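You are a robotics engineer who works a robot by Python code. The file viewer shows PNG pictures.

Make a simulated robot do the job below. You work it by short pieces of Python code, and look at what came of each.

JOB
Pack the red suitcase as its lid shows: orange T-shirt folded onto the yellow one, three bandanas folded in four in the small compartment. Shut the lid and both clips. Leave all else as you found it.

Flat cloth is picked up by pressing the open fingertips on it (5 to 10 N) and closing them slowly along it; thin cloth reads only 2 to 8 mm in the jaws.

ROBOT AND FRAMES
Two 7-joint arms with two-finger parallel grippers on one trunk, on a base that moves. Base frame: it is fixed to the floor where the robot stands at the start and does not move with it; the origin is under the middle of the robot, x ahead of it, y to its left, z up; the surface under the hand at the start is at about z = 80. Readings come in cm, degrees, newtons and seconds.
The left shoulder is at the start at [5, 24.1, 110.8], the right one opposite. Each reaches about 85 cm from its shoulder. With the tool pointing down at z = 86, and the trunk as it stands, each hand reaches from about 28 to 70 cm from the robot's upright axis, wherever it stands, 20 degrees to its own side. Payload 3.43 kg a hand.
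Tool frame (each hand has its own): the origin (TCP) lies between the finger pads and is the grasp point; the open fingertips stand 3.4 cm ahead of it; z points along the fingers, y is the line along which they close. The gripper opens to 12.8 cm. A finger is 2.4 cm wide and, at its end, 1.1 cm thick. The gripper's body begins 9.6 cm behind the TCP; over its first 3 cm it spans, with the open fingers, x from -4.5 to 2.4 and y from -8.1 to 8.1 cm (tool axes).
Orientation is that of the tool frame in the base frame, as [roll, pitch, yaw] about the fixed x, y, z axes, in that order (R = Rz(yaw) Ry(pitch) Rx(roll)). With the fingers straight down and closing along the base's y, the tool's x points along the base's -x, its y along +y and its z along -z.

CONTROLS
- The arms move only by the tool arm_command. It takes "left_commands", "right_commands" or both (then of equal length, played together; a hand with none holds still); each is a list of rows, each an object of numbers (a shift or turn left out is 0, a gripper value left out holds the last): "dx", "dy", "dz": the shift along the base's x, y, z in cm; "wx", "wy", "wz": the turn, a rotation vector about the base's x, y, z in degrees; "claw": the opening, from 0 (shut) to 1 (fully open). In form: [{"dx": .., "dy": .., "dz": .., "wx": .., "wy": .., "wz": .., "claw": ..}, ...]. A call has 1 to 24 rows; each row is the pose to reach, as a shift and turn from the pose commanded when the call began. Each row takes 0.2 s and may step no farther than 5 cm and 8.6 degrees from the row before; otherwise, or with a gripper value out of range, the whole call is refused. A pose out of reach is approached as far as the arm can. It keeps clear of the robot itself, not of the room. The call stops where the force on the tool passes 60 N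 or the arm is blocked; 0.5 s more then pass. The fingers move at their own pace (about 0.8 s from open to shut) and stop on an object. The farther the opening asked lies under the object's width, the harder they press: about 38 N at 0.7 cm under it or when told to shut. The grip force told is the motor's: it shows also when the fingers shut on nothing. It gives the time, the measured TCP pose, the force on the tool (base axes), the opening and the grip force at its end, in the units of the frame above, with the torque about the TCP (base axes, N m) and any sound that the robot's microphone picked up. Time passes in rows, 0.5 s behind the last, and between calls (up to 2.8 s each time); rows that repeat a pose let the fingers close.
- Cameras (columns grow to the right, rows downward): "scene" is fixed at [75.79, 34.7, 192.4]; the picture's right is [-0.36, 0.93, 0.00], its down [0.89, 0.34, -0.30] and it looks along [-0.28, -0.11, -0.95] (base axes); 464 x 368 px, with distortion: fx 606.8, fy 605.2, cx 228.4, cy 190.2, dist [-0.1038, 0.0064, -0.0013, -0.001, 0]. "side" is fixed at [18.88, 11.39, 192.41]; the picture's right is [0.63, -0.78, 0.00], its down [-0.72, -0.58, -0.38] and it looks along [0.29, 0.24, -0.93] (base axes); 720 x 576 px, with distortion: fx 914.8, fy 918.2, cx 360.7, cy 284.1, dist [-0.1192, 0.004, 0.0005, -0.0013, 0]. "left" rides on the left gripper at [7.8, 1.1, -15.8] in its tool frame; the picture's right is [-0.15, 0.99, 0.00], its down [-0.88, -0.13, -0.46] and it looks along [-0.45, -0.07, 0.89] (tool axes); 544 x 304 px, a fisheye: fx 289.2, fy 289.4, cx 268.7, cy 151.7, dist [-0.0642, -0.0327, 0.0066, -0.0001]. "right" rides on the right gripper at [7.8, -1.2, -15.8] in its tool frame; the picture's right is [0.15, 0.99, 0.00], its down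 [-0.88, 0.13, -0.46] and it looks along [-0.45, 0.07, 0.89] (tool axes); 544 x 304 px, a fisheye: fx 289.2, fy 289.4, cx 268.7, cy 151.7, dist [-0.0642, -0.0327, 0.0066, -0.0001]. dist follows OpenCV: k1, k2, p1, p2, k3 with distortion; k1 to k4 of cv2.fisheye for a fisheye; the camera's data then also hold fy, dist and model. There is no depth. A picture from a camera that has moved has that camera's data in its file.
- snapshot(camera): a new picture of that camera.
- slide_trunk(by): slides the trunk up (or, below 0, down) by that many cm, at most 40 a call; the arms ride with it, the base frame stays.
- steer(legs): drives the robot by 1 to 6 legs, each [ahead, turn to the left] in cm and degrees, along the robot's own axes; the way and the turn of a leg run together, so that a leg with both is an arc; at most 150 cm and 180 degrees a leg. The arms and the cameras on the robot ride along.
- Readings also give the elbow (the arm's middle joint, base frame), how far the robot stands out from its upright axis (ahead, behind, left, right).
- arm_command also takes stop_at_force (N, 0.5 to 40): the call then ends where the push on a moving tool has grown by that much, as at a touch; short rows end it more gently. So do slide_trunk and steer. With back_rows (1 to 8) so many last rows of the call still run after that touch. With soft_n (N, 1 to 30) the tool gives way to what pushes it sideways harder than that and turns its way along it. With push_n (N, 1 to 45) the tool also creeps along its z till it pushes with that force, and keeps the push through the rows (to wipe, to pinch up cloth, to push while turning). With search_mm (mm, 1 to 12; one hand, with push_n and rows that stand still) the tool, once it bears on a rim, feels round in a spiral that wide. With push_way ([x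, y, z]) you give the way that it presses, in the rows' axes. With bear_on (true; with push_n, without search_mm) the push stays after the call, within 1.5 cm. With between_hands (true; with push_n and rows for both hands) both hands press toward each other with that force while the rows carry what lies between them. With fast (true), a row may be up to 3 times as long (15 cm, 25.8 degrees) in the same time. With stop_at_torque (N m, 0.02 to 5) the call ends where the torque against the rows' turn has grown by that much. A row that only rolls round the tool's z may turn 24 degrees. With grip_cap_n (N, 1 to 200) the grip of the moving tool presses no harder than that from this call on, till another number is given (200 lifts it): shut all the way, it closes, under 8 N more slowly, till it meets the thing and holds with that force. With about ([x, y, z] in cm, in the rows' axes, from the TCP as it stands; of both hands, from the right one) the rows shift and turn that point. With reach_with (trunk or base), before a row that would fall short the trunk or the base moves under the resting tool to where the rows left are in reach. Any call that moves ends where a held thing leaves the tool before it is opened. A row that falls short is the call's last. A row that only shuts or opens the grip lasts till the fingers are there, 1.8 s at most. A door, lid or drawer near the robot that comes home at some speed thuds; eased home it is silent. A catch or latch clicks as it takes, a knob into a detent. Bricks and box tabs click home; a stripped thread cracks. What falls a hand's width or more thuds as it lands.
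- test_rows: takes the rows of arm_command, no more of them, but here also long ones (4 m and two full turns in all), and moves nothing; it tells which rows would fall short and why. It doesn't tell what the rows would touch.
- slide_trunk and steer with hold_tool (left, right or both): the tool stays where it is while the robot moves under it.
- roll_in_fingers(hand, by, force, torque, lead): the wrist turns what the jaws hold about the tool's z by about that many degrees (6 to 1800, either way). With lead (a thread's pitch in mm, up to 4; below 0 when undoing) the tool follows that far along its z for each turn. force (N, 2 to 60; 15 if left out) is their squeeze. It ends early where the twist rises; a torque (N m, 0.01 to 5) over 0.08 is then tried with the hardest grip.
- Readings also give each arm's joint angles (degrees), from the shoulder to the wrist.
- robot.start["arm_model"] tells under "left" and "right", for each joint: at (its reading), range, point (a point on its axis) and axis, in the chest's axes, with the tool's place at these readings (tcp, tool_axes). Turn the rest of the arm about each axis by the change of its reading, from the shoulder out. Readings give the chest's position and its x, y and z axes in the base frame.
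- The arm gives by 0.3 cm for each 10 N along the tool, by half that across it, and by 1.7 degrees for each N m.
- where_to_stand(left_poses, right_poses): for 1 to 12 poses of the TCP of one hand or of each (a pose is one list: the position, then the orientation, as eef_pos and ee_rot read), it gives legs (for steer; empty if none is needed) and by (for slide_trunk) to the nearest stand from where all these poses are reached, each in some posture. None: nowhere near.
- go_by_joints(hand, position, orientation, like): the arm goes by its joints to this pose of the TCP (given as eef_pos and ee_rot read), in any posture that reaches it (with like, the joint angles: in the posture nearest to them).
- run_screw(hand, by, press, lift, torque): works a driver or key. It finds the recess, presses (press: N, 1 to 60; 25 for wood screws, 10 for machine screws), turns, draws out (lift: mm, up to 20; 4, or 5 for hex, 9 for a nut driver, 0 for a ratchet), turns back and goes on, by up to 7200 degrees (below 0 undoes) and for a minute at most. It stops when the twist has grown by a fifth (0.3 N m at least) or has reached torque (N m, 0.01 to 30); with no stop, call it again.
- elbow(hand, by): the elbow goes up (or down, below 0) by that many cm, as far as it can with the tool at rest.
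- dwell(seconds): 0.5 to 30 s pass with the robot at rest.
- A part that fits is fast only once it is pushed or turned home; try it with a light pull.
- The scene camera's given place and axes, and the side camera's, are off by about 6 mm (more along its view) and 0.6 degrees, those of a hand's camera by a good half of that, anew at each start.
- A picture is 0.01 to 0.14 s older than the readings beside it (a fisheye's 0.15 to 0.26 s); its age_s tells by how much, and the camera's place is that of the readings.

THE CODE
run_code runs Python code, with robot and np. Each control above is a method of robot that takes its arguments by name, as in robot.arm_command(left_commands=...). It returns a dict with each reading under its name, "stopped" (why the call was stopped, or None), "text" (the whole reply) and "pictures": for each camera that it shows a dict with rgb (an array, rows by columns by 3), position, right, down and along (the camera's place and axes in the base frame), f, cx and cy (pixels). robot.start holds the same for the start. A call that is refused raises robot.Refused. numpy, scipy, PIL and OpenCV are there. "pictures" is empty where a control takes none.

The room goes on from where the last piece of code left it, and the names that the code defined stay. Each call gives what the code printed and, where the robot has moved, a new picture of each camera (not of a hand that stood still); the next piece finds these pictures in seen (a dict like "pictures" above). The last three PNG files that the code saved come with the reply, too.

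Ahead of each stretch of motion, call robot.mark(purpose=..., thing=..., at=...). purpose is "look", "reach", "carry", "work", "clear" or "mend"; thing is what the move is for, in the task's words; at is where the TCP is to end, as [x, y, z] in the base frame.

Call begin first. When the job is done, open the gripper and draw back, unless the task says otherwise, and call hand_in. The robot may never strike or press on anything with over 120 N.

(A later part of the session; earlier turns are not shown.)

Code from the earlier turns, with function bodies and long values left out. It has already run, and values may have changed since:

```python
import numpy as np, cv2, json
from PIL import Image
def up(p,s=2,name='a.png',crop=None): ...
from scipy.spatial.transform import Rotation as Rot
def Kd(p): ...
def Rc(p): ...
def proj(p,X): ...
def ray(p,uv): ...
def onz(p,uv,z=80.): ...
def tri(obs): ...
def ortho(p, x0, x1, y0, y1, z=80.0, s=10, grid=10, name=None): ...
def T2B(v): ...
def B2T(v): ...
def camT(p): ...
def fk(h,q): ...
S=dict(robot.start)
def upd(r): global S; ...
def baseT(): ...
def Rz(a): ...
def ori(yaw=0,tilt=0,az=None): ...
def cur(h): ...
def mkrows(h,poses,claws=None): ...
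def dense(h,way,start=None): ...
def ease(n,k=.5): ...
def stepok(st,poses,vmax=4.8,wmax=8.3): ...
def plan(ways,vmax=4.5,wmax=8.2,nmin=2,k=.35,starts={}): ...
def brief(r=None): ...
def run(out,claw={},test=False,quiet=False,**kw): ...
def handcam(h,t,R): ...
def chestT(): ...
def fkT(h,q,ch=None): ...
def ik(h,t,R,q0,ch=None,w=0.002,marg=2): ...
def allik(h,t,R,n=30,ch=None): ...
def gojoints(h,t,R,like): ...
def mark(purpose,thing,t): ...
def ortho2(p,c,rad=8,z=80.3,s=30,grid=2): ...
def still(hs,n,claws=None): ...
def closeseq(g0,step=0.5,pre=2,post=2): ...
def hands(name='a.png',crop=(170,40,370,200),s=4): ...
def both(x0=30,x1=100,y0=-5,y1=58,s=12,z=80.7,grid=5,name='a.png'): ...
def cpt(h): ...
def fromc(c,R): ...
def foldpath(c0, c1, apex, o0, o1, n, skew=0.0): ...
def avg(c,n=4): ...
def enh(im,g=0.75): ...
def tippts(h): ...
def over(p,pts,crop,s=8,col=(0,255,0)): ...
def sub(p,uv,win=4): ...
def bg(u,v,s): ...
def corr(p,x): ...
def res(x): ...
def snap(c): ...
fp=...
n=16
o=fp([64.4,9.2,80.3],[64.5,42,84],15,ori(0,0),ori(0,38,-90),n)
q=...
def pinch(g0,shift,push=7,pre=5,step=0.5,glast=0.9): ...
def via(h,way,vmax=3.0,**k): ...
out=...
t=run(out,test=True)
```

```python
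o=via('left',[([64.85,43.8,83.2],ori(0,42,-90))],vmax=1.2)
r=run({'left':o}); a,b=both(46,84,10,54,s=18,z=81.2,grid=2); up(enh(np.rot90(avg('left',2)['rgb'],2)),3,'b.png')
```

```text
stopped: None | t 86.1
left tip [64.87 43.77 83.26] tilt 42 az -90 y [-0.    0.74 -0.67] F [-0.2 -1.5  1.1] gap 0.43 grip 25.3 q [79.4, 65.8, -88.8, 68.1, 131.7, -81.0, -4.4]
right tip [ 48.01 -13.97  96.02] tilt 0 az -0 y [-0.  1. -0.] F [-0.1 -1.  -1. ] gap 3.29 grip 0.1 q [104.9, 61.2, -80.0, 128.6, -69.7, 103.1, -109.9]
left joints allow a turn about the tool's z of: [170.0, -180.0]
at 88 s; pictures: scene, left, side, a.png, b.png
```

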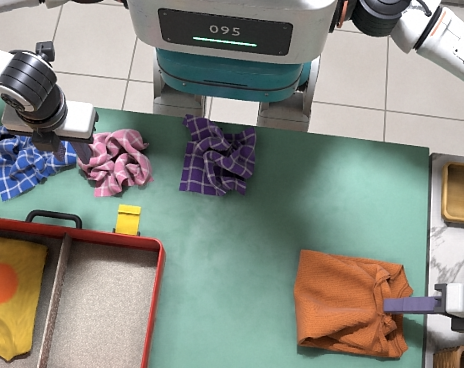

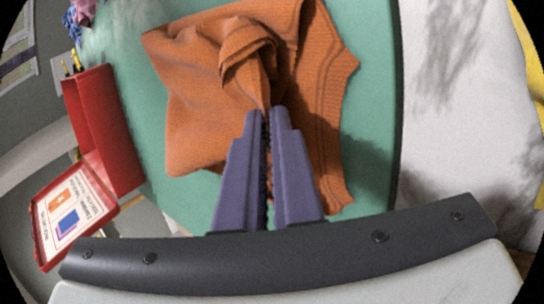

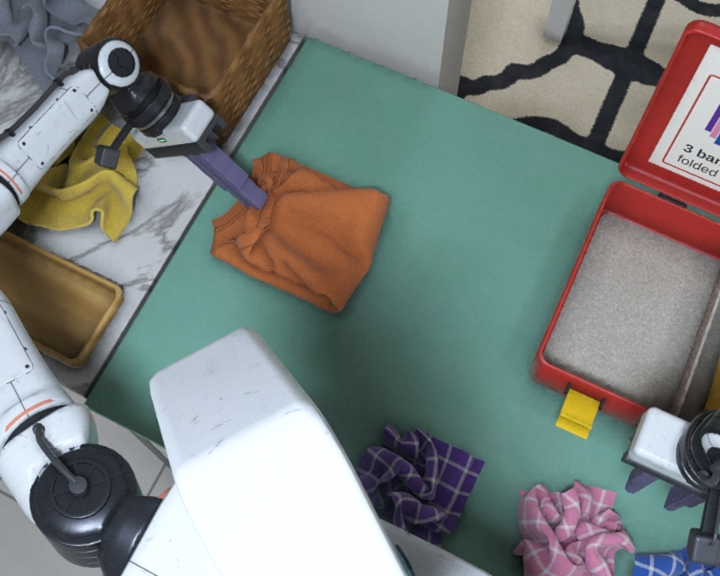

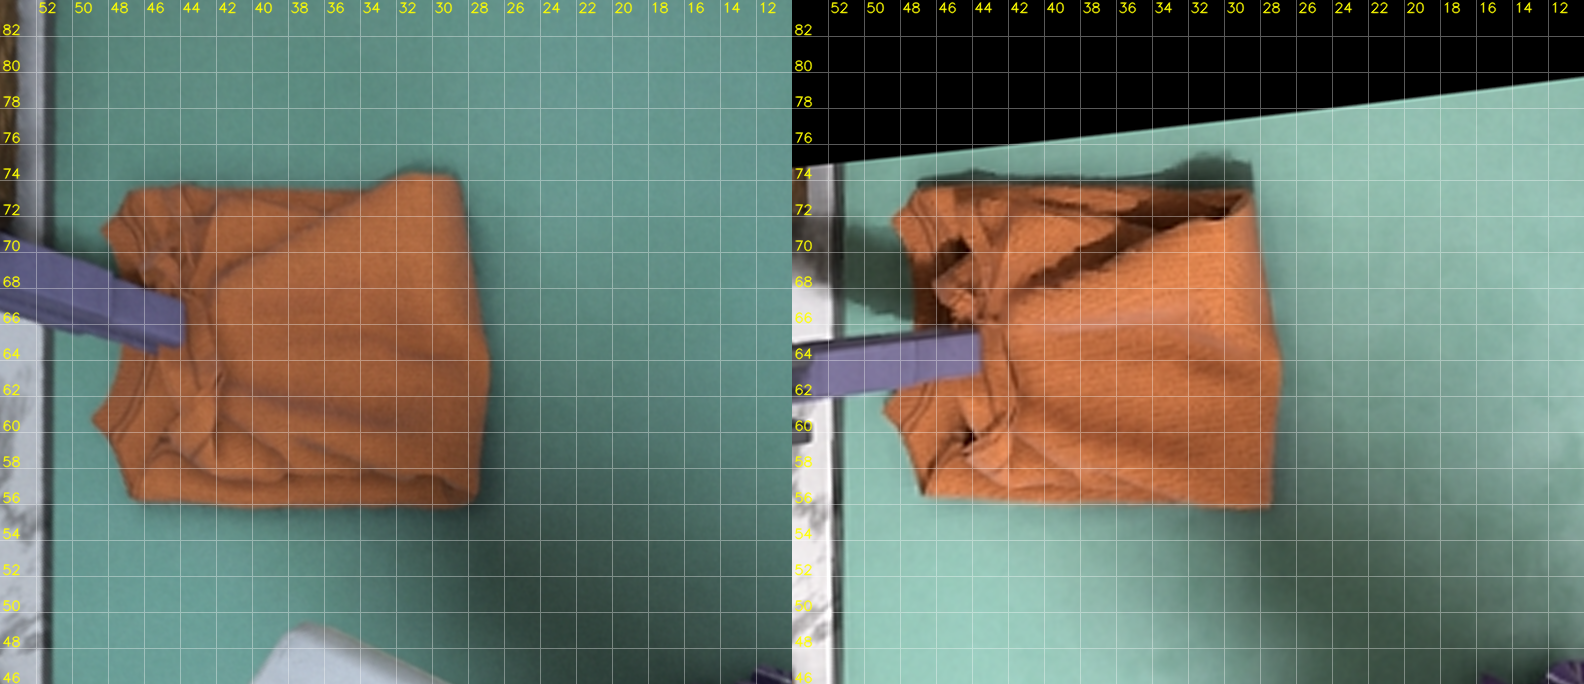

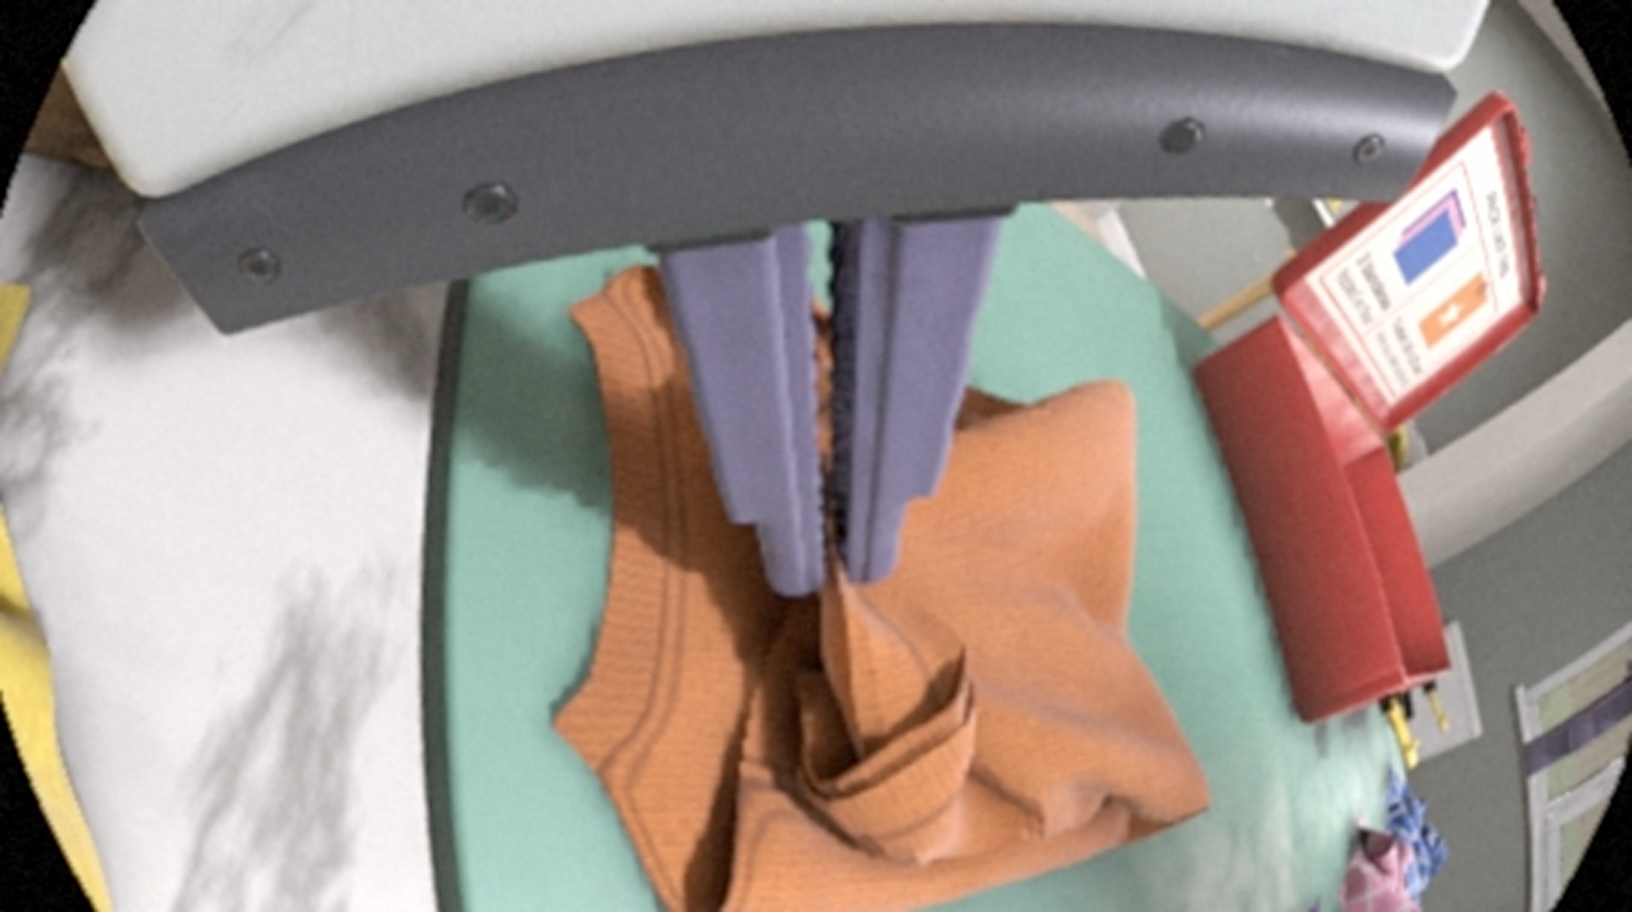

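```python
mark('clear','orange T-shirt (hem)',[64,40,90])
o=[(np.array(t,float),R) for t,R in [([64.85,43.2,83.4],ori(0,41,-90)),([64.85,43.0,83.6],ori(0,39,-90)),([64.85,43.0,83.6],ori(0,39,-90)),([64.85,43.2,84.4],ori(0,33,-90)),([64.85,43.4,85.6],ori(0,26,-90)),([64.85,43.2,87.3],ori(0,19,-90)),([64.6,42.2,89],ori(0,12,-90)),([64.3,40.5,90.5],ori(0,5,-90))]]
r=run({'left':o},claw={'left':[0,0,2.4/12.8]+[3.6/12.8]*2+[5/12.8,7/12.8,7/12.8]})
A,B,L=avg('side',3),avg('scene',3),avg('left',3)
Image.fromarray(enh(np.hstack([ortho(p,52,78,24,52,z=82,s=20,grid=2) for p in(A,B,L)]))).save('a.png'); up(enh(np.rot90(L['rgb'],2)),3,'b.png'); up(enh(np.rot90(avg('right',3)['rgb'],2)),10,'c.png',(0,140,130,260))
```

```text
stopped: None | t 90.4
left tip [64.28 40.59 90.56] tilt 5 az -91 y [-0.01  1.   -0.09] F [0.7 0.  0.1] gap 7.03 grip 0.1 q [103.0, 57.2, -95.6, 92.6, 101.3, -92.1, 36.3]
right tip [ 48.   -13.95  96.03] tilt 0 az -0 y [-0.  1. -0.] F [-1.1 -1.9 -0.7] gap 3.29 grip 0.0 q [105.1, 61.1, -79.8, 128.4, -69.3, 103.4, -109.9]
left joints allow a turn about the tool's z of: [210.0, -140.0]
at 90 s; pictures: scene, left, side, a.png, b.png, c.png
```

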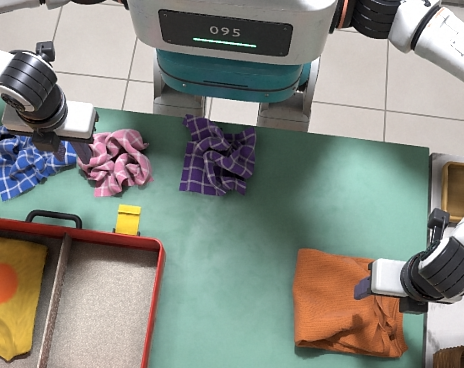

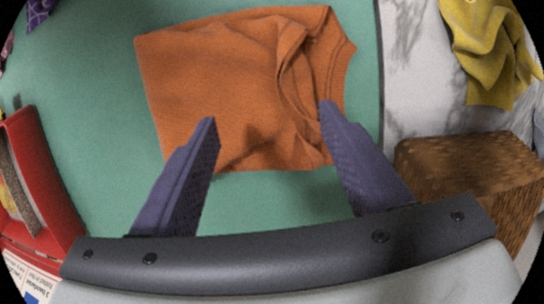

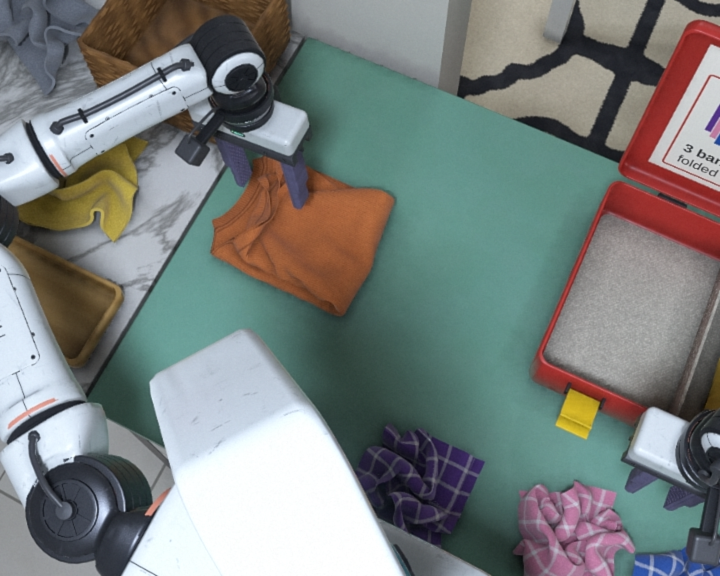

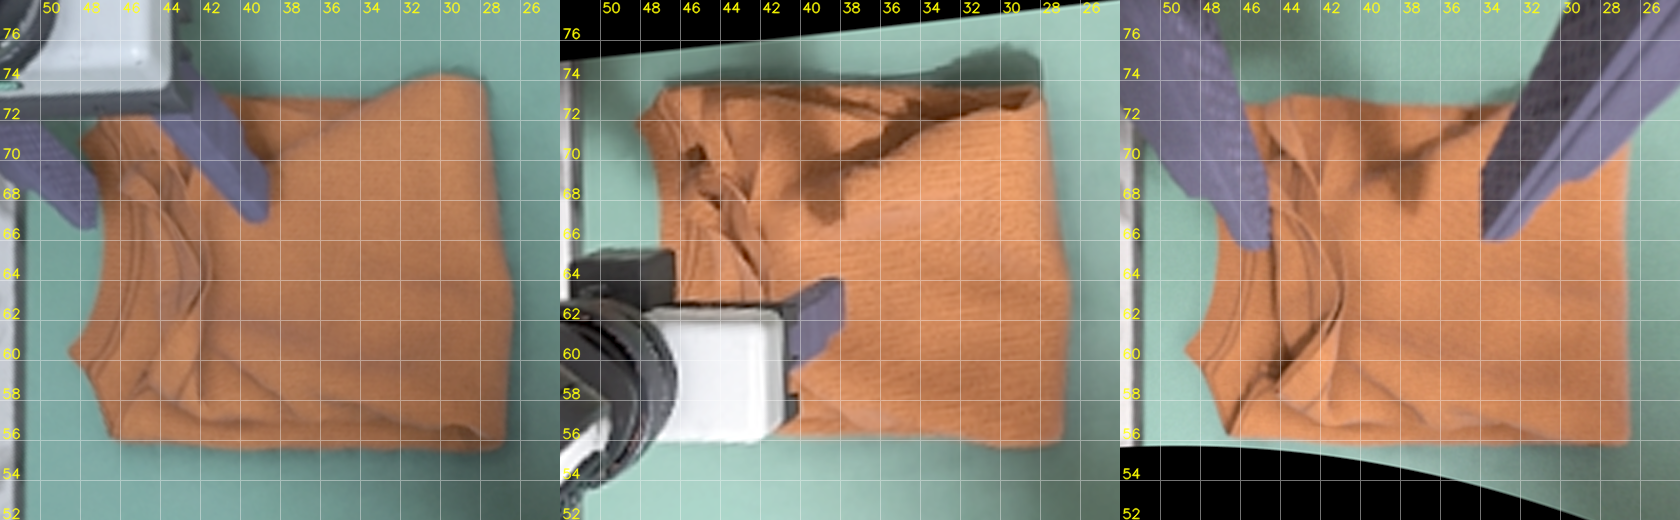

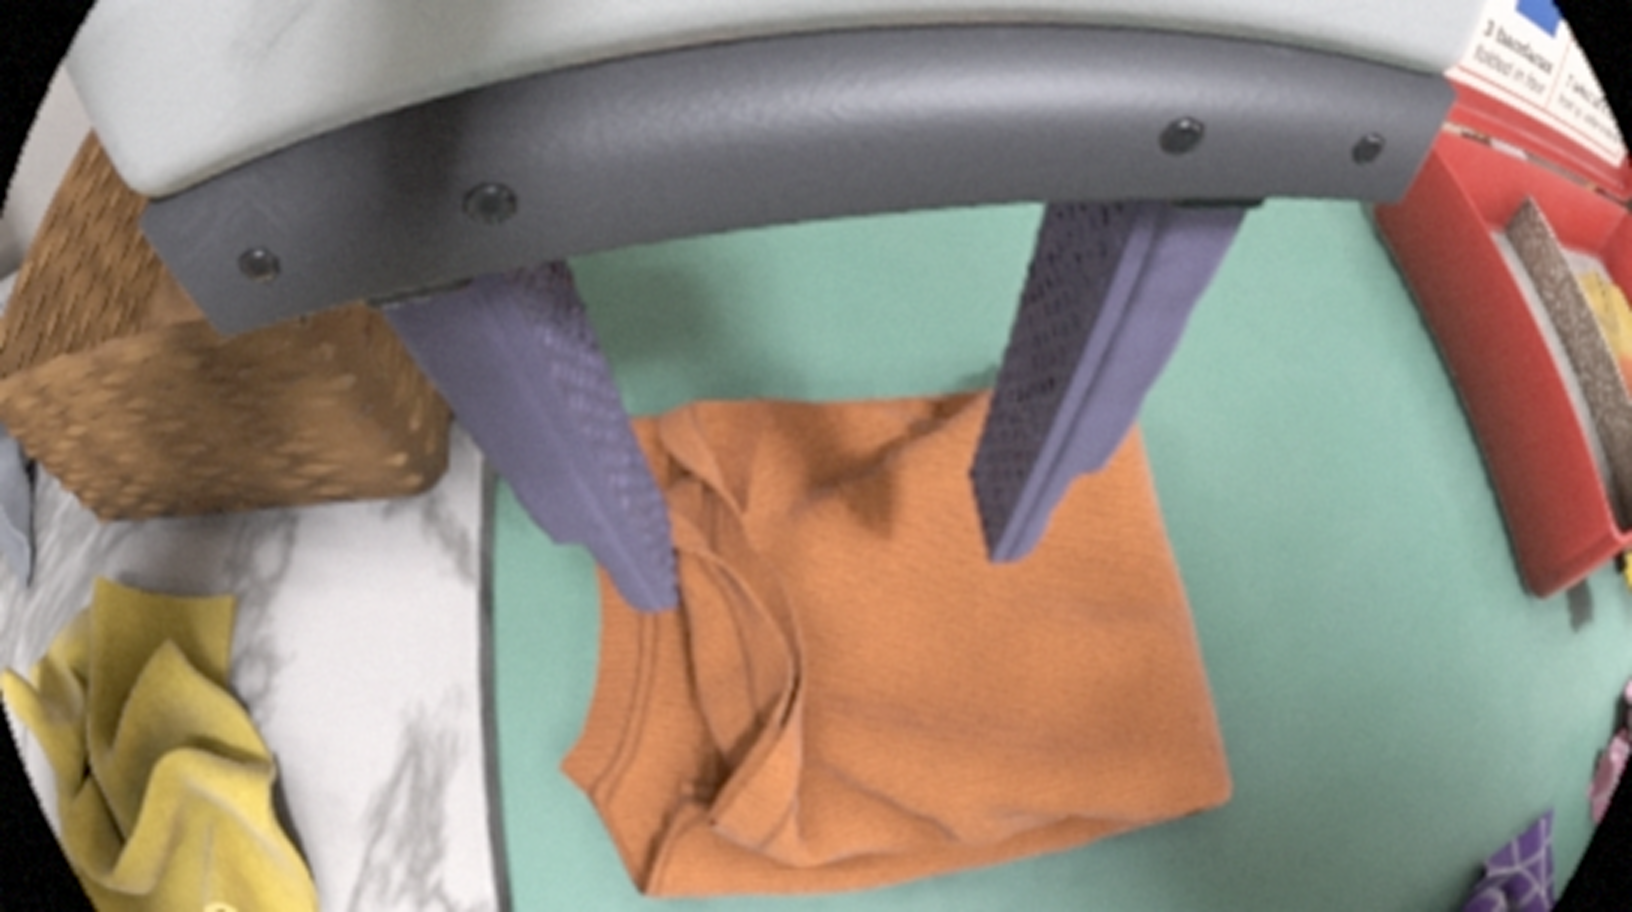

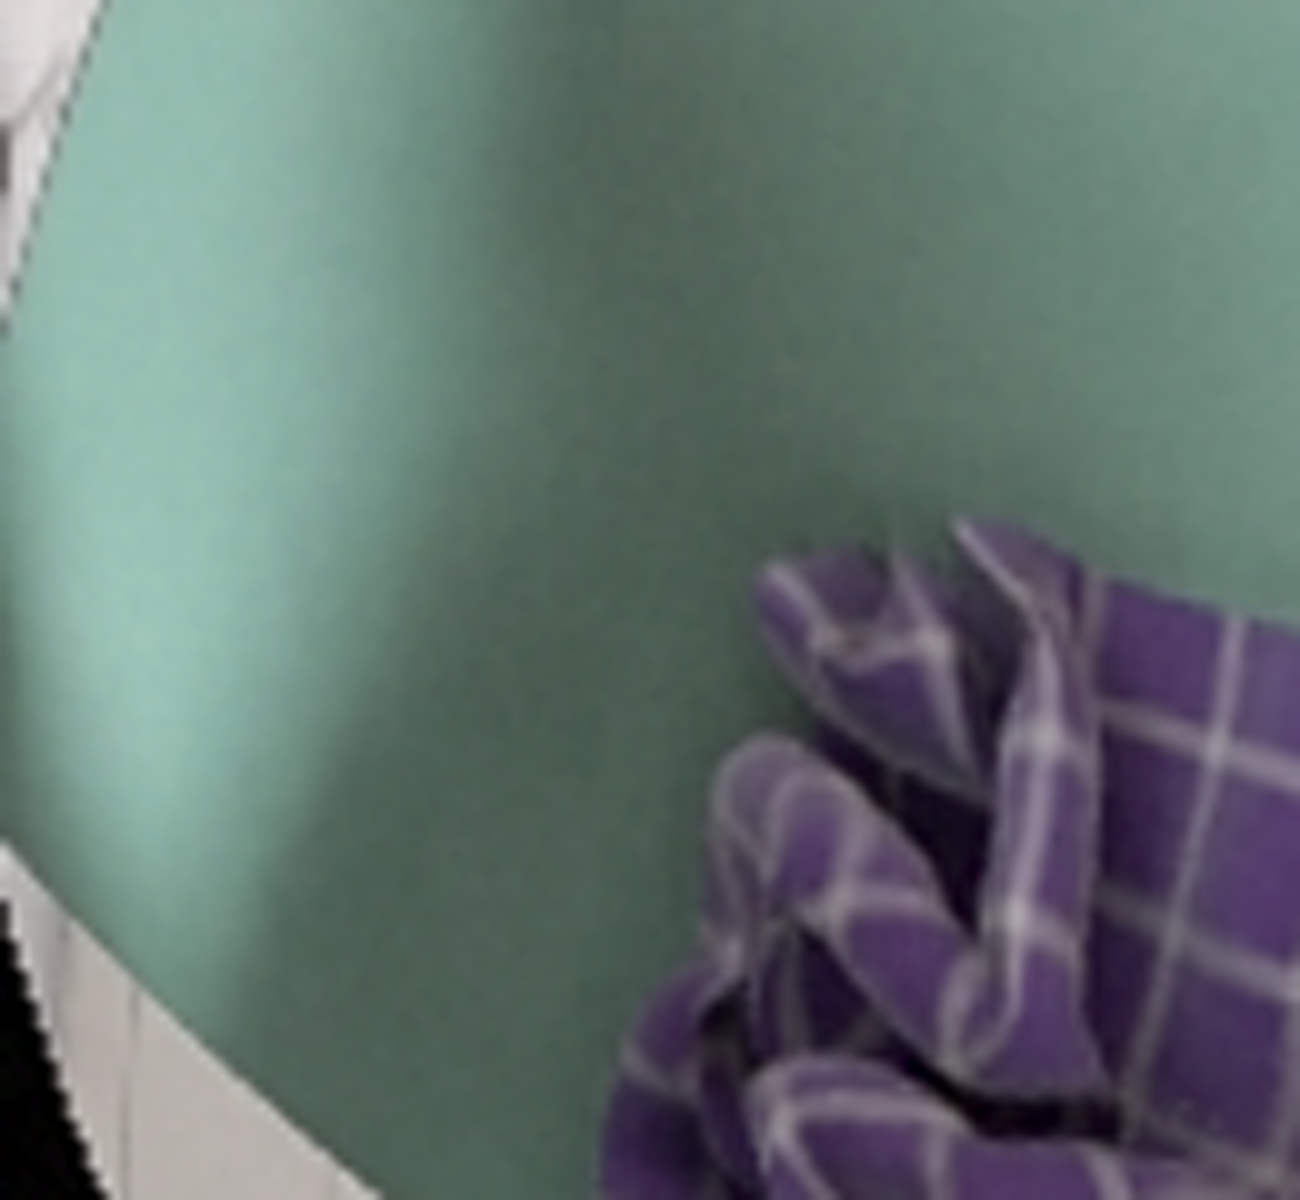

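```python
RV=avg('right',3); 
Image.fromarray(enh(np.hstack([ortho(p,50,95,-48,6,z=87.6,s=12,grid=2) for p in(A,B)]))).save('a.png')
Image.fromarray(enh(np.hstack([ortho(RV,48,70,-48,6,z=87.6,s=24,grid=2)]))).save('b.png')
def ori2(yaw,tx,ty):
    # fingers lean toward +X by tx and toward +Y by ty (degrees)
    v=np.array([np.tan(np.radians(tx)),np.tan(np.radians(ty))]); 
    return ori(yaw,np.degrees(np.arctan(np.linalg.norm(v))),np.degrees(np.arctan2(v[1],v[0])))
def chest_at(X,Y,hd,dz=0): return np.array([X,Y,110.84+dz]),Rz(hd)
def track(h,poses,q,ch=None,show=True):
    for t,R in poses:
        q,e=ik(h,np.array(t,float),R,q,ch)
        if show: pts=fkT(h,q,ch)[2]; print(h[0],np.round(t,0),q.round(0),round(e,2),'elb',pts[3].round(0),'wr',pts[5].round(0))
    return q
for ch in (None,chest_at(14.5,10,-12)):
    ql=track('left',[([64.5,39,88],ori(-90)),([71,28,81],ori2(-180,0,30))],S['left_joint angles'],None)
    track('left',[([68,25,106],ori2(-170,10,0)),([72,0,112],ori2(-120,35,-25)),([80,-22.5,106],ori2(-90,55,-50)),([72,-22.5,96],ori2(-90,45,-35)),([65,-22.5,88],ori2(-90,40,-25))],ql,ch)
    qr=track('right',[([53,5,92],ori(-90)),([58.5,28,81],ori2(-180,20,30))],S['right_joint angles'],None)
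    track('right',[([55.7,23,106],ori2(-170,25,0)),([66,-11,112],ori2(-120,40,5)),([80,-35,106],ori2(-90,55,0)),([72,-35,96],ori2(-90,45,5)),([65,-35,88],ori2(-90,40,5))],qr,ch)
```

```text
l [64. 39. 88.] [100.  53. -96.  95.  96. -92. -48.] 0.0 elb [ 41.  57. 114.] wr [ 64.  39. 115.]
l [71 28 81] [  94.    8. -110.   62.   84.  -99. -127.] 0.0 elb [ 52.  36. 112.] wr [ 71.  15. 104.]
l [ 68  25 106] [ 115.   30.  -87.   82.  102. -102. -116.] 0.0 elb [ 46.  47. 123.] wr [ 63.  25. 133.]
l [ 72   0 112] [114.  10. -81.  80.  85. -76. -45.] 0.0 elb [ 49.  37. 124.] wr [ 58.  10. 133.]
l [ 80. -22. 106.] [101. -21. -90.  46.  62. -41.  -6.] 0.92 elb [ 48.  21. 116.] wr [ 61.  -6. 118.]
l [ 72. -22.  96.] [ 93. -21. -90.  61.  51. -57.   4.] 1.35 elb [ 49.  21. 112.] wr [ 55.  -9. 113.]
l [ 65. -22.  88.] [ 82. -21. -90.  71.  41. -68.   9.] 2.91 elb [ 49.  21. 107.] wr [ 49.  -9. 107.]
r [53  5 92] [107.  23. -93. 109. -74.  89.  -5.] 0.0 elb [ 48. -25. 119.] wr [ 53.   5. 119.]
r [58. 28. 81.] [  68.    4.  -83.   99. -130.   70.   94.] 0.0 elb [ 49. -15. 100.] wr [ 50.  15. 103.]
r [ 56.  23. 106.] [ 107.  -15.  -67.   82. -102.  113.   83.] 0.0 elb [ 49.  -5. 120.] wr [ 44.  23. 130.]
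r [ 66 -11 112] [ 100.   48.  -56.  116. -102.  104.    1.] 0.0 elb [ 42. -36. 115.] wr [ 49. -13. 133.]
r [ 80 -35 106] [  84.   73.  -63.   95. -110.   60.  -67.] 0.0 elb [ 31. -43. 110.] wr [ 58. -35. 121.]
r [ 72 -35  96] [  77.   86.  -68.  107. -102.   55.  -66.] 0.0 elb [ 24. -45. 110.] wr [ 53. -37. 115.]
r [ 65 -35  88] [  71.   96.  -76.  117. -104.   46.  -64.] 0.0 elb [ 19. -45. 112.] wr [ 48. -37. 109.]
l [64. 39. 88.] [100.  53. -96.  95.  96. -92. -48.] 0.0 elb [ 41.  57. 114.] wr [ 64.  39. 115.]
l [71 28 81] [  94.    8. -110.   62.   84.  -99. -127.] 0.0 elb [ 52.  36. 112.] wr [ 71.  15. 104.]
l [ 68  25 106] [ 118.   46.  -89.   92.  102. -105. -111.] 0.0 elb [ 49.  49. 122.] wr [ 63.  25. 133.]
l [ 72   0 112] [115.  24. -82.  90.  84. -80. -38.] 0.0 elb [ 52.  38. 123.] wr [ 58.  10. 133.]
l [ 80. -22. 106.] [ 97.  -6. -85.  59.  51. -50.   1.] 0.0 elb [ 53.  21. 115.] wr [ 62.  -7. 119.]
l [ 72. -22.  96.] [ 94.  -9. -91.  68.  49. -63.  10.] 0.0 elb [ 52.  19. 113.] wr [ 55. -11. 113.]
l [ 65. -22.  88.] [ 90. -16. -96.  71.  48. -72.  18.] 0.0 elb [ 51.  16. 110.] wr [ 49. -13. 107.]
r [53  5 92] [107.  23. -93. 109. -74.  89.  -5.] 0.0 elb [ 48. -25. 119.] wr [ 53.   5. 119.]
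r [58. 28. 81.] [  68.    4.  -83.   99. -130.   70.   94.] 0.0 elb [ 49. -15. 100.] wr [ 50.  15. 103.]
r [ 56.  23. 106.] [129. -21. -87.  71. -77.  87.  72.] 0.03 elb [ 38.  -6. 129.] wr [ 44.  23. 130.]
r [ 66 -11 112] [124.  38. -91. 104. -90.  77.  -3.] 0.0 elb [ 31. -36. 125.] wr [ 49. -13. 133.]
r [ 80 -35 106] [108.  52. -98.  80. -99.  45. -67.] 0.0 elb [ 29. -41. 117.] wr [ 58. -35. 121.]
r [ 72 -35  96] [ 105.   63. -102.   94.  -96.   47.  -67.] 0.0 elb [ 24. -44. 114.] wr [ 53. -37. 115.]
r [ 65 -35  88] [ 100.   73. -106.  106. -102.   45.  -63.] 0.0 elb [ 19. -45. 112.] wr [ 48. -37. 109.]
at 90 s; pictures: a.png, b.png
```

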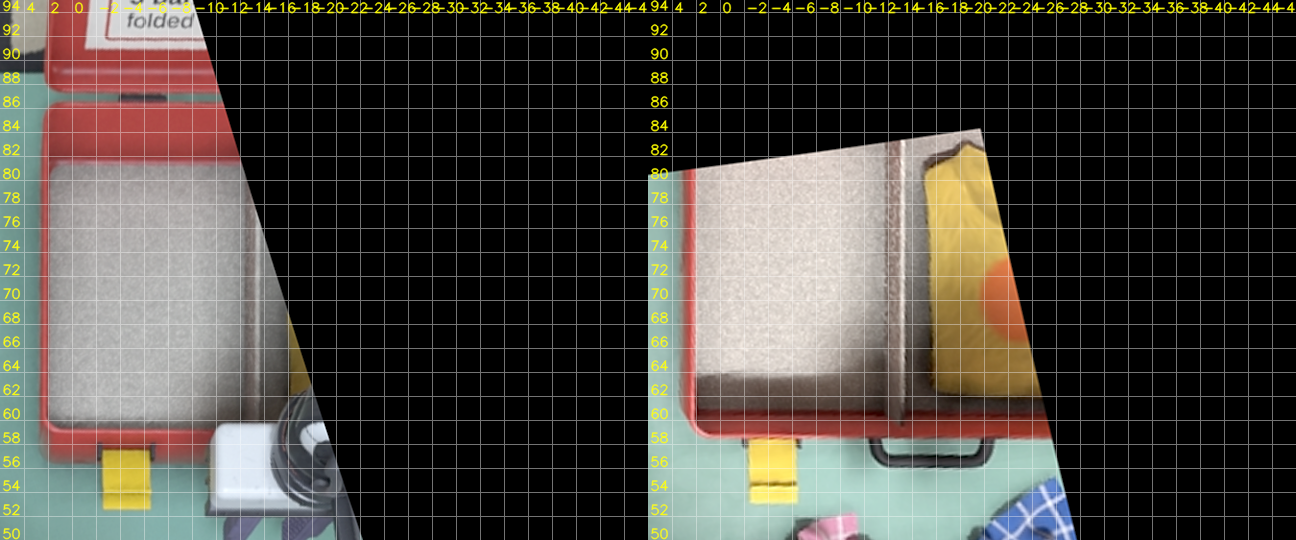

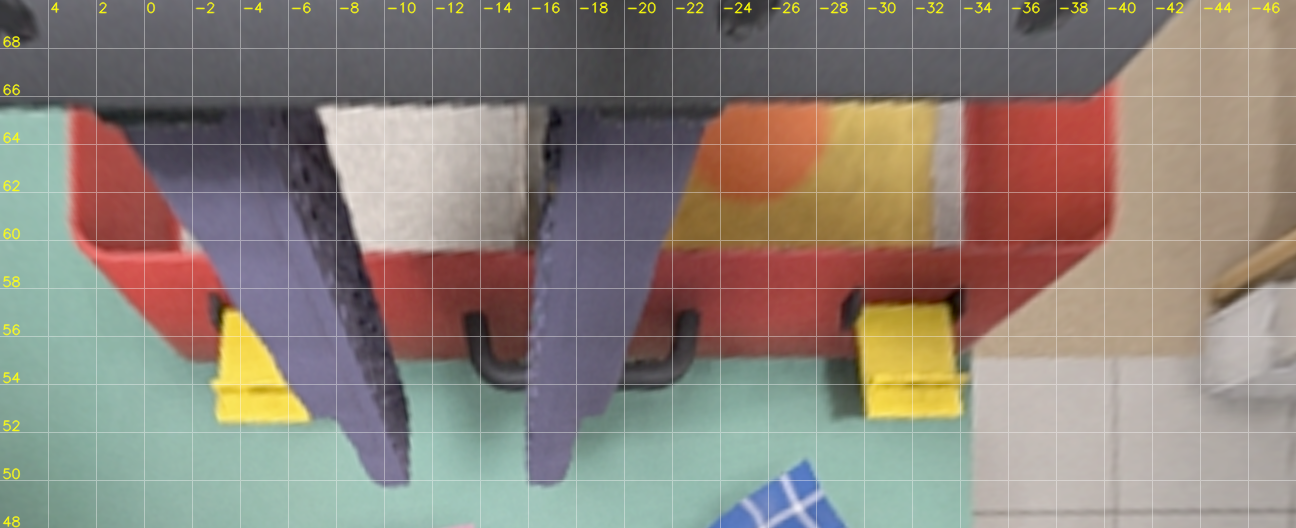

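```python
mark('reach','orange T-shirt (crease of the folded packet)',[58.5,28,81])
r=upd(robot.steer(legs=[[-1.2,-13]])); brief(r); print(baseT())
out=plan({'left':[([64.5,38.5,88.5],ori(-90))],'right':[([53,3,93],ori(-95,8,60)),([57.5,22,88],ori2(-180,15,28))]})
t=run(out,test=True)
```

```text
stopped: None | t 91.9
left tip [68.74 28.91 90.57] tilt 5 az -105 y [ 0.23  0.97 -0.09] F [ 0.7 -1.2  0.2] gap 7.03 grip 0.0 q [102.9, 56.9, -95.5, 92.4, 101.3, -92.3, 35.9]
right tip [ 40.55 -20.57  96.03] tilt 0 az -13 y [ 0.22  0.97 -0.  ] F [-0.5  0.  -1.4] gap 3.29 grip 0.0 q [105.1, 61.2, -79.7, 128.5, -69.3, 103.4, -109.9]
[ 14.17794024   9.65788851 -13.3       ]
25 rows: every row is in reach
at 92 s; pictures: scene, right, left, side
```

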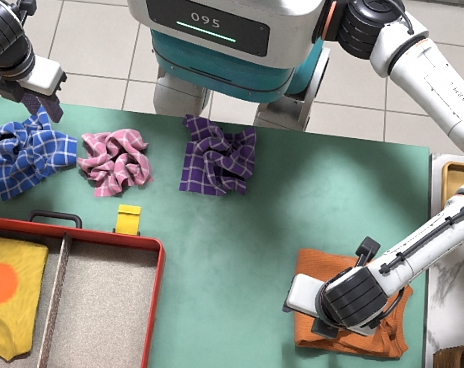

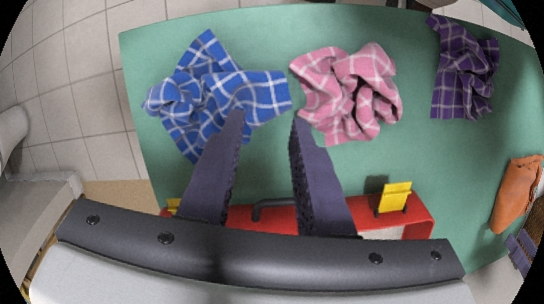

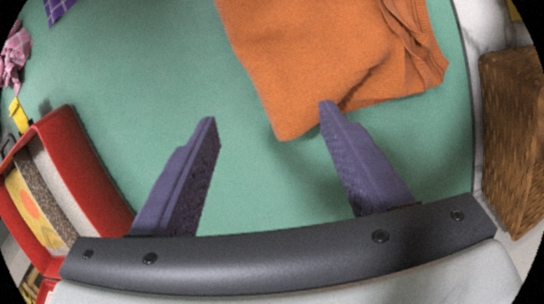

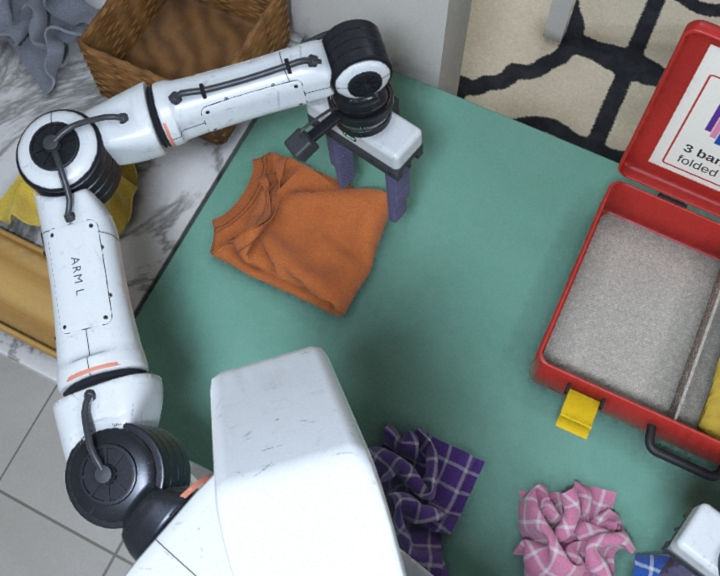

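```python
L1=avg('left',3); A1=avg('side',3); RB=avg('right',3)
r=run(out,claw={'left':6/12.8,'right':4.6/12.8})
L2=avg('left',3); R2=avg('right',3)
def sweep(views,x0,x1,y0,y1,zs,s=10,win=13,colmask=None):
    sc=[]
    for z in zs:
        ims=[];ms=[]
        for p in views:
            o=ortho(p,x0,x1,y0,y1,z=z,s=s,grid=0).astype(np.float32); g=np.log(o.sum(2)+10)
            m=(o.sum(2)>20)
            if colmask: m&=colmask(o)
            g=cv2.GaussianBlur(g,(0,0),1.0)-cv2.GaussianBlur(g,(0,0),5); ims.append(g); ms.append(cv2.erode(m.astype(np.uint8),np.ones((5,5)))>0)
        tot=0;cnt=0
        G=lambda a:cv2.GaussianBlur(a.astype(np.float32),(0,0),win/2)
        for i in range(len(ims)):
            for j in range(i):
                m=(ms[i]&ms[j]); w=G(m); ncc=G(ims[i]*ims[j]*m)/np.sqrt((G(ims[i]**2*m)+1e-5)*(G(ims[j]**2*m)+1e-5))
                tot=tot+ncc*w; cnt=cnt+w
        sc.append(tot/(cnt+.3))
    sc=np.array(sc); return np.array(zs)[sc.argmax(0)],sc.max(0)
orange=lambda o:(o[...,0]>1.35*o[...,2])&(o[...,0]>1.2*o[...,1])
Hm,Cf=sweep([L,L1,L2,R2,A1,B],54,76,24,51,np.arange(80,87,.25),colmask=orange)
np.set_printoptions(linewidth=200,suppress=True)
print('Y:',np.arange(49,25,-1.5)); 
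for X in range(73,55,-2): print(X,np.array([Hm[int((76-X)*10),int((51-Y)*10)]-80 for Y in np.arange(49,25,-1.5)]).round(1))
up(enh(np.rot90(L2['rgb'],2)),3,'a.png'); up(enh(np.rot90(R2['rgb'],2)),3,'b.png')
```

```text
stopped: None | t 97.8
left tip [64.5  38.53 88.5 ] tilt 0 az -37 y [ 1.   -0.01  0.01] F [-0.7 -1.8 -0.9] gap 6.03 grip 0.0 q [101.1, 73.6, -94.5, 104.9, 94.5, -94.7, -45.7]
right tip [57.53 22.05 88.  ] tilt 31 az 64 y [ 0.06 -0.89 -0.46] F [ 0.2 -2.1 -0.9] gap 4.59 grip 0.1 q [99.4, -1.2, -98.4, 93.0, -91.3, 51.6, 83.9]
left joints allow a turn about the tool's z of: [120.0, -210.0] | right joints allow a turn about the tool's z of: [90.0, -250.0]
Y: [49.  47.5 46.  44.5 43.  41.5 40.  38.5 37.  35.5 34.  32.5 31.  29.5 28.  26.5]
73 [0.  0.  0.5 3.2 2.8 3.  4.8 2.2 2.2 2.  2.8 4.  4.2 4.8 4.5 3.5]
71 [0.  0.8 0.8 3.5 3.5 3.  2.8 2.5 2.8 3.8 4.  4.  5.2 5.2 5.5 0.5]
69 [0.  0.2 6.2 4.2 3.8 3.2 3.  3.  3.8 4.  4.2 6.5 6.2 4.8 0.5 1.5]
67 [0.  0.  4.  4.  4.  3.5 3.8 3.8 6.2 6.5 6.  3.5 3.8 4.5 6.8 1.2]
65 [5.8 0.5 0.5 2.8 4.  4.  3.5 2.2 2.5 2.8 2.5 2.5 2.5 3.  3.2 2.8]
63 [6.8 6.8 0.8 0.8 3.5 3.5 2.2 3.2 3.  2.5 3.2 3.  3.  2.5 2.  2.2]
61 [1.  1.2 1.2 1.2 1.2 4.  3.8 3.  3.5 4.5 3.5 3.2 3.2 3.2 3.5 1.8]
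59 [5.8 5.8 3.5 3.2 3.8 3.5 3.2 3.5 3.5 4.5 4.2 4.  4.  0.2 4.  6.8]
57 [0.  0.5 0.5 2.2 2.5 2.  1.8 3.5 3.2 2.5 4.2 5.2 5.2 4.2 4.  0. ]
at 98 s; pictures: scene, right, left, side, a.png, b.png
```

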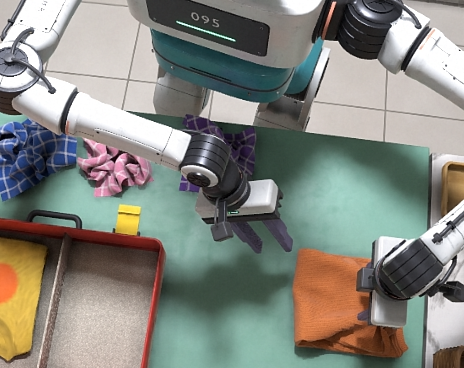

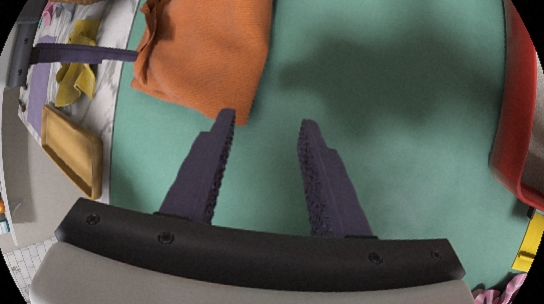

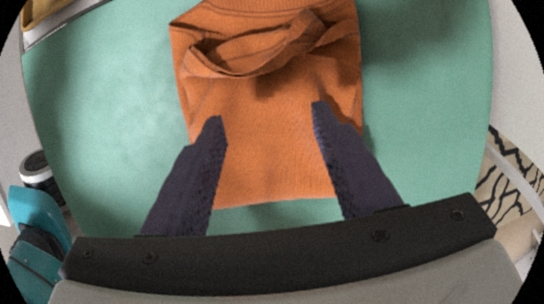

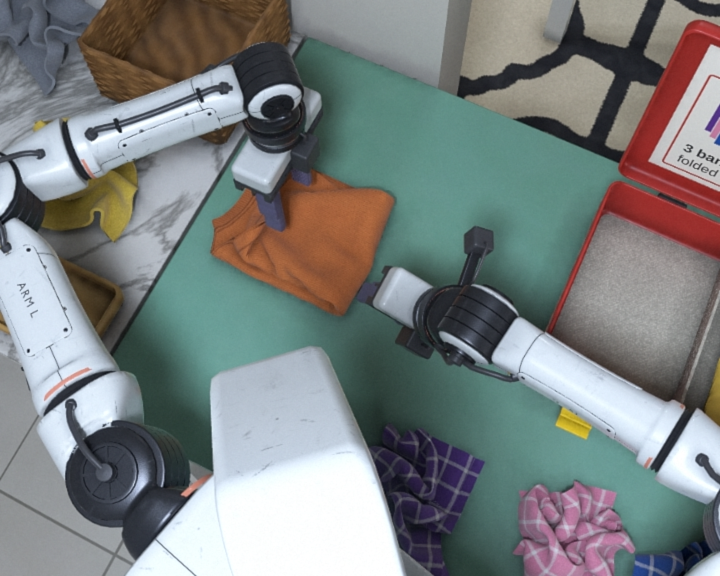

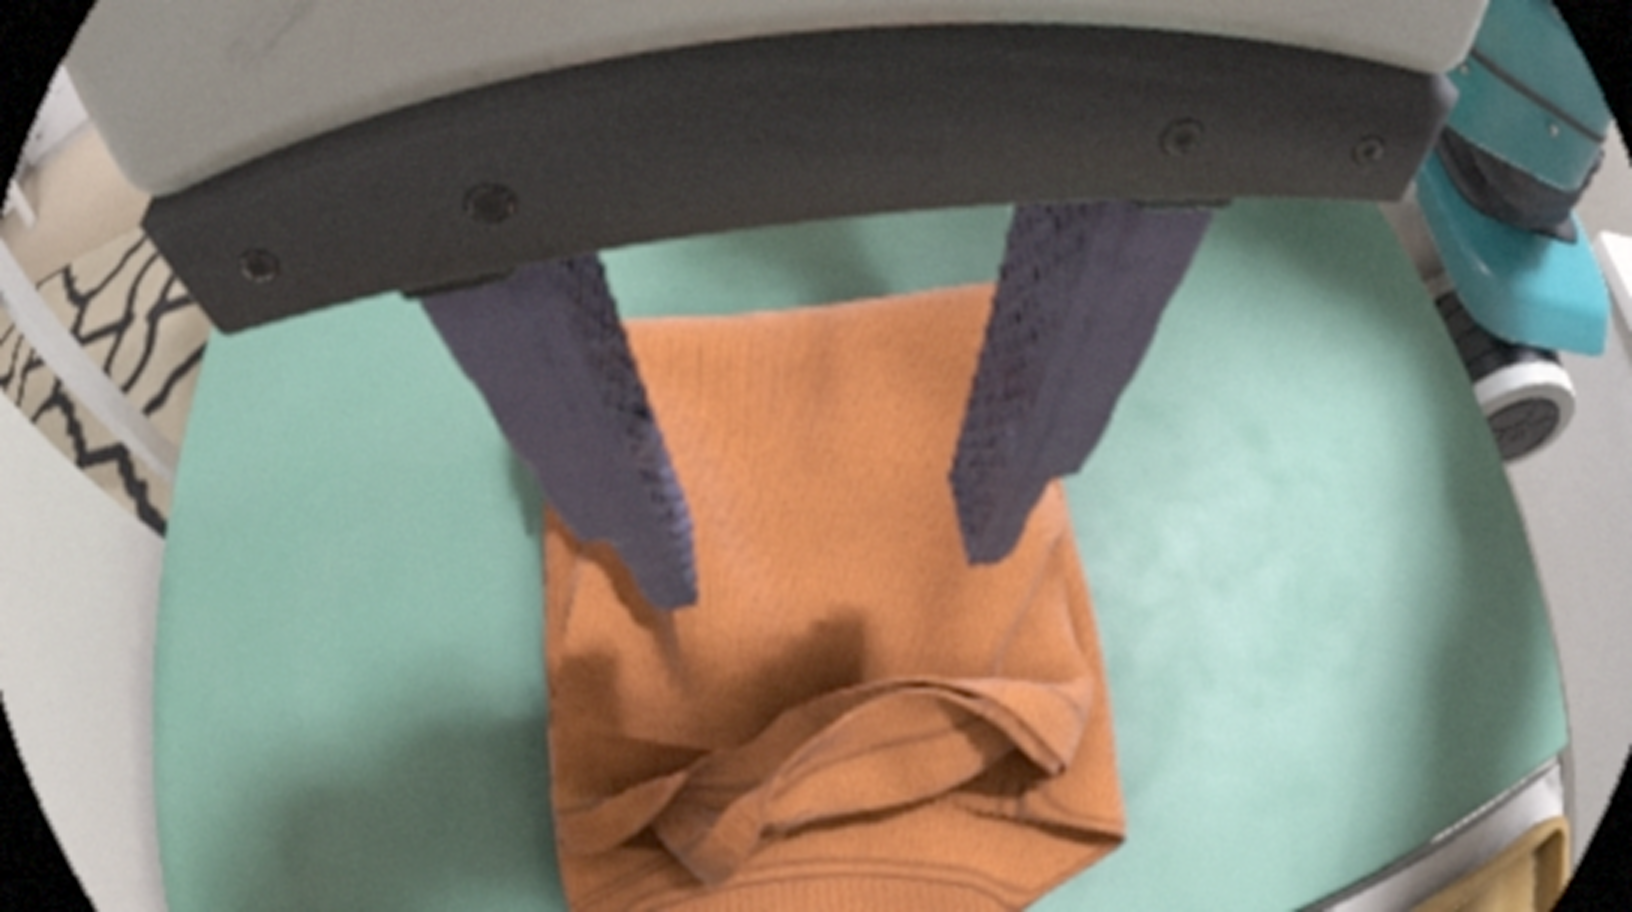

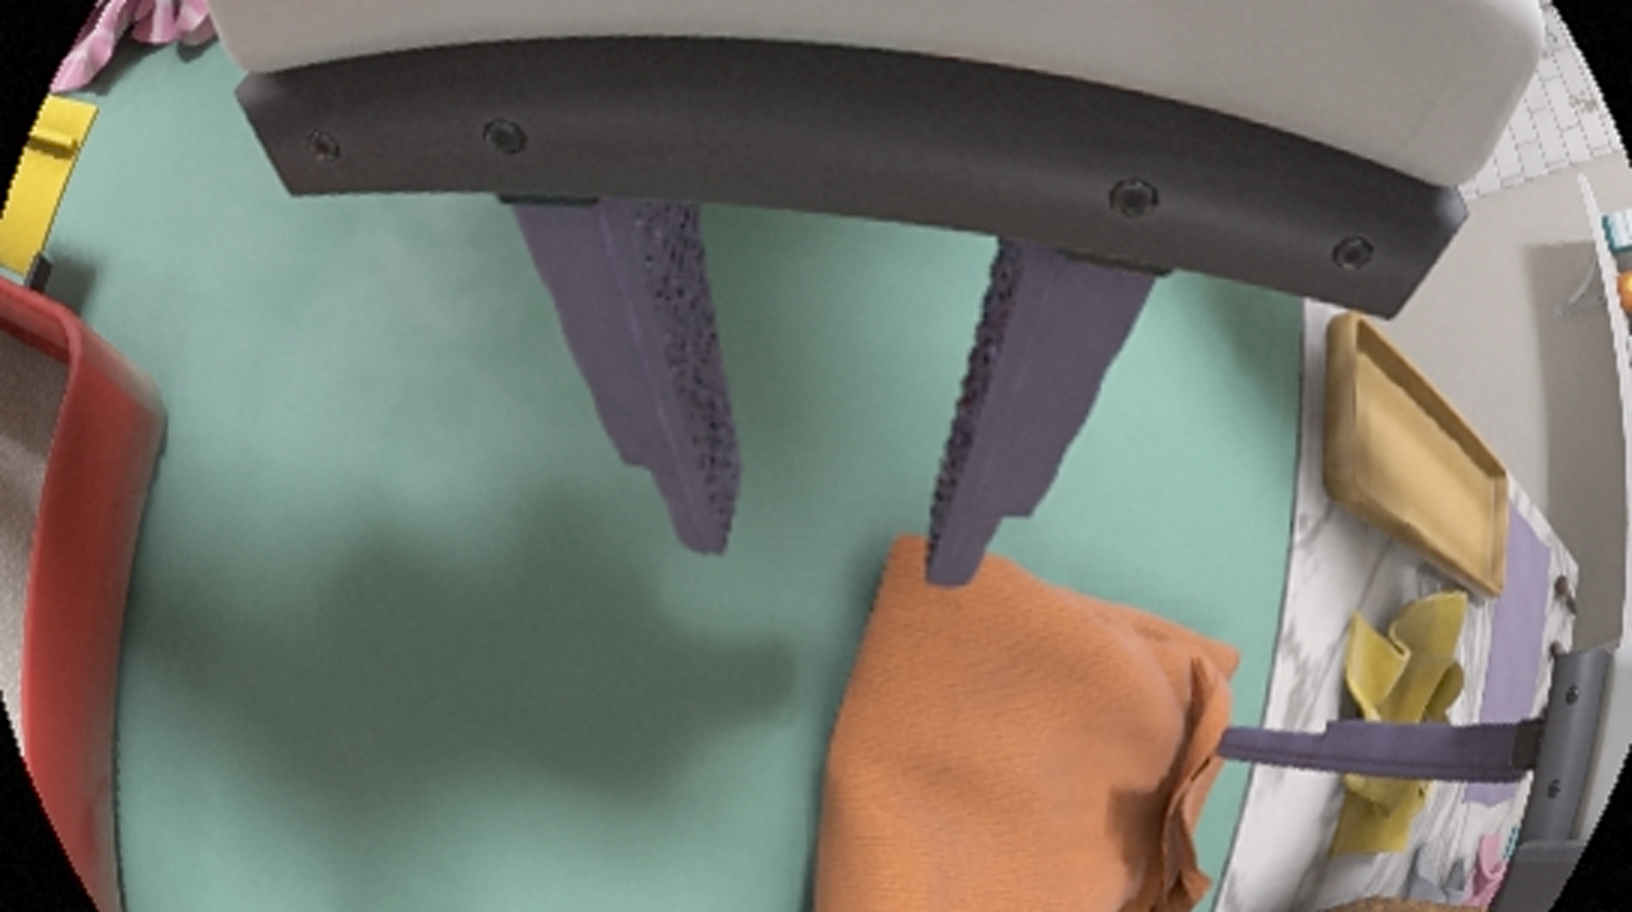

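```python
def Rx(a): return Rot.from_euler('x',a,degrees=True).as_matrix()
def Ry(a): return Rot.from_euler('y',a,degrees=True).as_matrix()
def ogrip(tilt,lean): return Rx(tilt)@ori(-180,lean,0)
for tl,ln in [(55,0),(50,0),(45,0),(55,8)]:
    print(tl,ln); track('left',[([71.2,29.5,82.6],ogrip(tl,ln))],[94,8,-110,62,84,-99,-127]); track('right',[([58.3,28.8,82.6],ogrip(tl,18))],S['right_joint angles'])
    out=plan({'left':[([69.5,28,89],ori(-140,tl/2,90)),([71.2,25.5,85],ogrip(tl,ln)),([71.2,29.5,82.6],ogrip(tl,ln))],'right':[([58,23.5,86],ogrip(tl-10,17)),([58.3,25,84.5],ogrip(tl,18)),([58.3,28.8,82.6],ogrip(tl,18))]})
    run(out,test=True)
```

```text
55 0
l [71. 30. 83.] [  92.   12. -122.   63.   81. -112. -120.] 0.0 elb [ 56.  30. 111.] wr [71.  7. 98.]
r [58. 29. 83.] [  69.    3.  -94.   93. -127.   31.   97.] 0.0 elb [ 42. -21. 100.] wr [50.  8. 97.]
17 rows: every row is in reach
50 0
l [71. 30. 83.] [  94.   16. -120.   67.   82. -110. -119.] 0.0 elb [ 56.  32. 112.] wr [ 71.   9. 100.]
r [58. 29. 83.] [  75.    1.  -96.   93. -124.   35.   99.] 0.0 elb [ 43. -20. 102.] wr [50.  9. 99.]
16 rows: every row is in reach
45 0
l [71. 30. 83.] [  95.   19. -118.   71.   83. -107. -119.] 0.0 elb [ 56.  34. 113.] wr [ 71.  10. 102.]
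r [58. 29. 83.] [  80.   -2.  -99.   92. -121.   38.  101.] 0.0 elb [ 44. -18. 105.] wr [ 50.  11. 101.]
16 rows: every row is in reach
55 8
l [71. 30. 83.] [  95.   15. -123.   75.   77. -110. -114.] 0.0 elb [ 56.  31. 112.] wr [67.  8. 98.]
r [58. 29. 83.] [  69.    3.  -94.   93. -127.   31.   97.] 0.0 elb [ 42. -21. 100.] wr [50.  8. 97.]
17 rows: every row is in reach
at 98 s; pictures: scene, side
```

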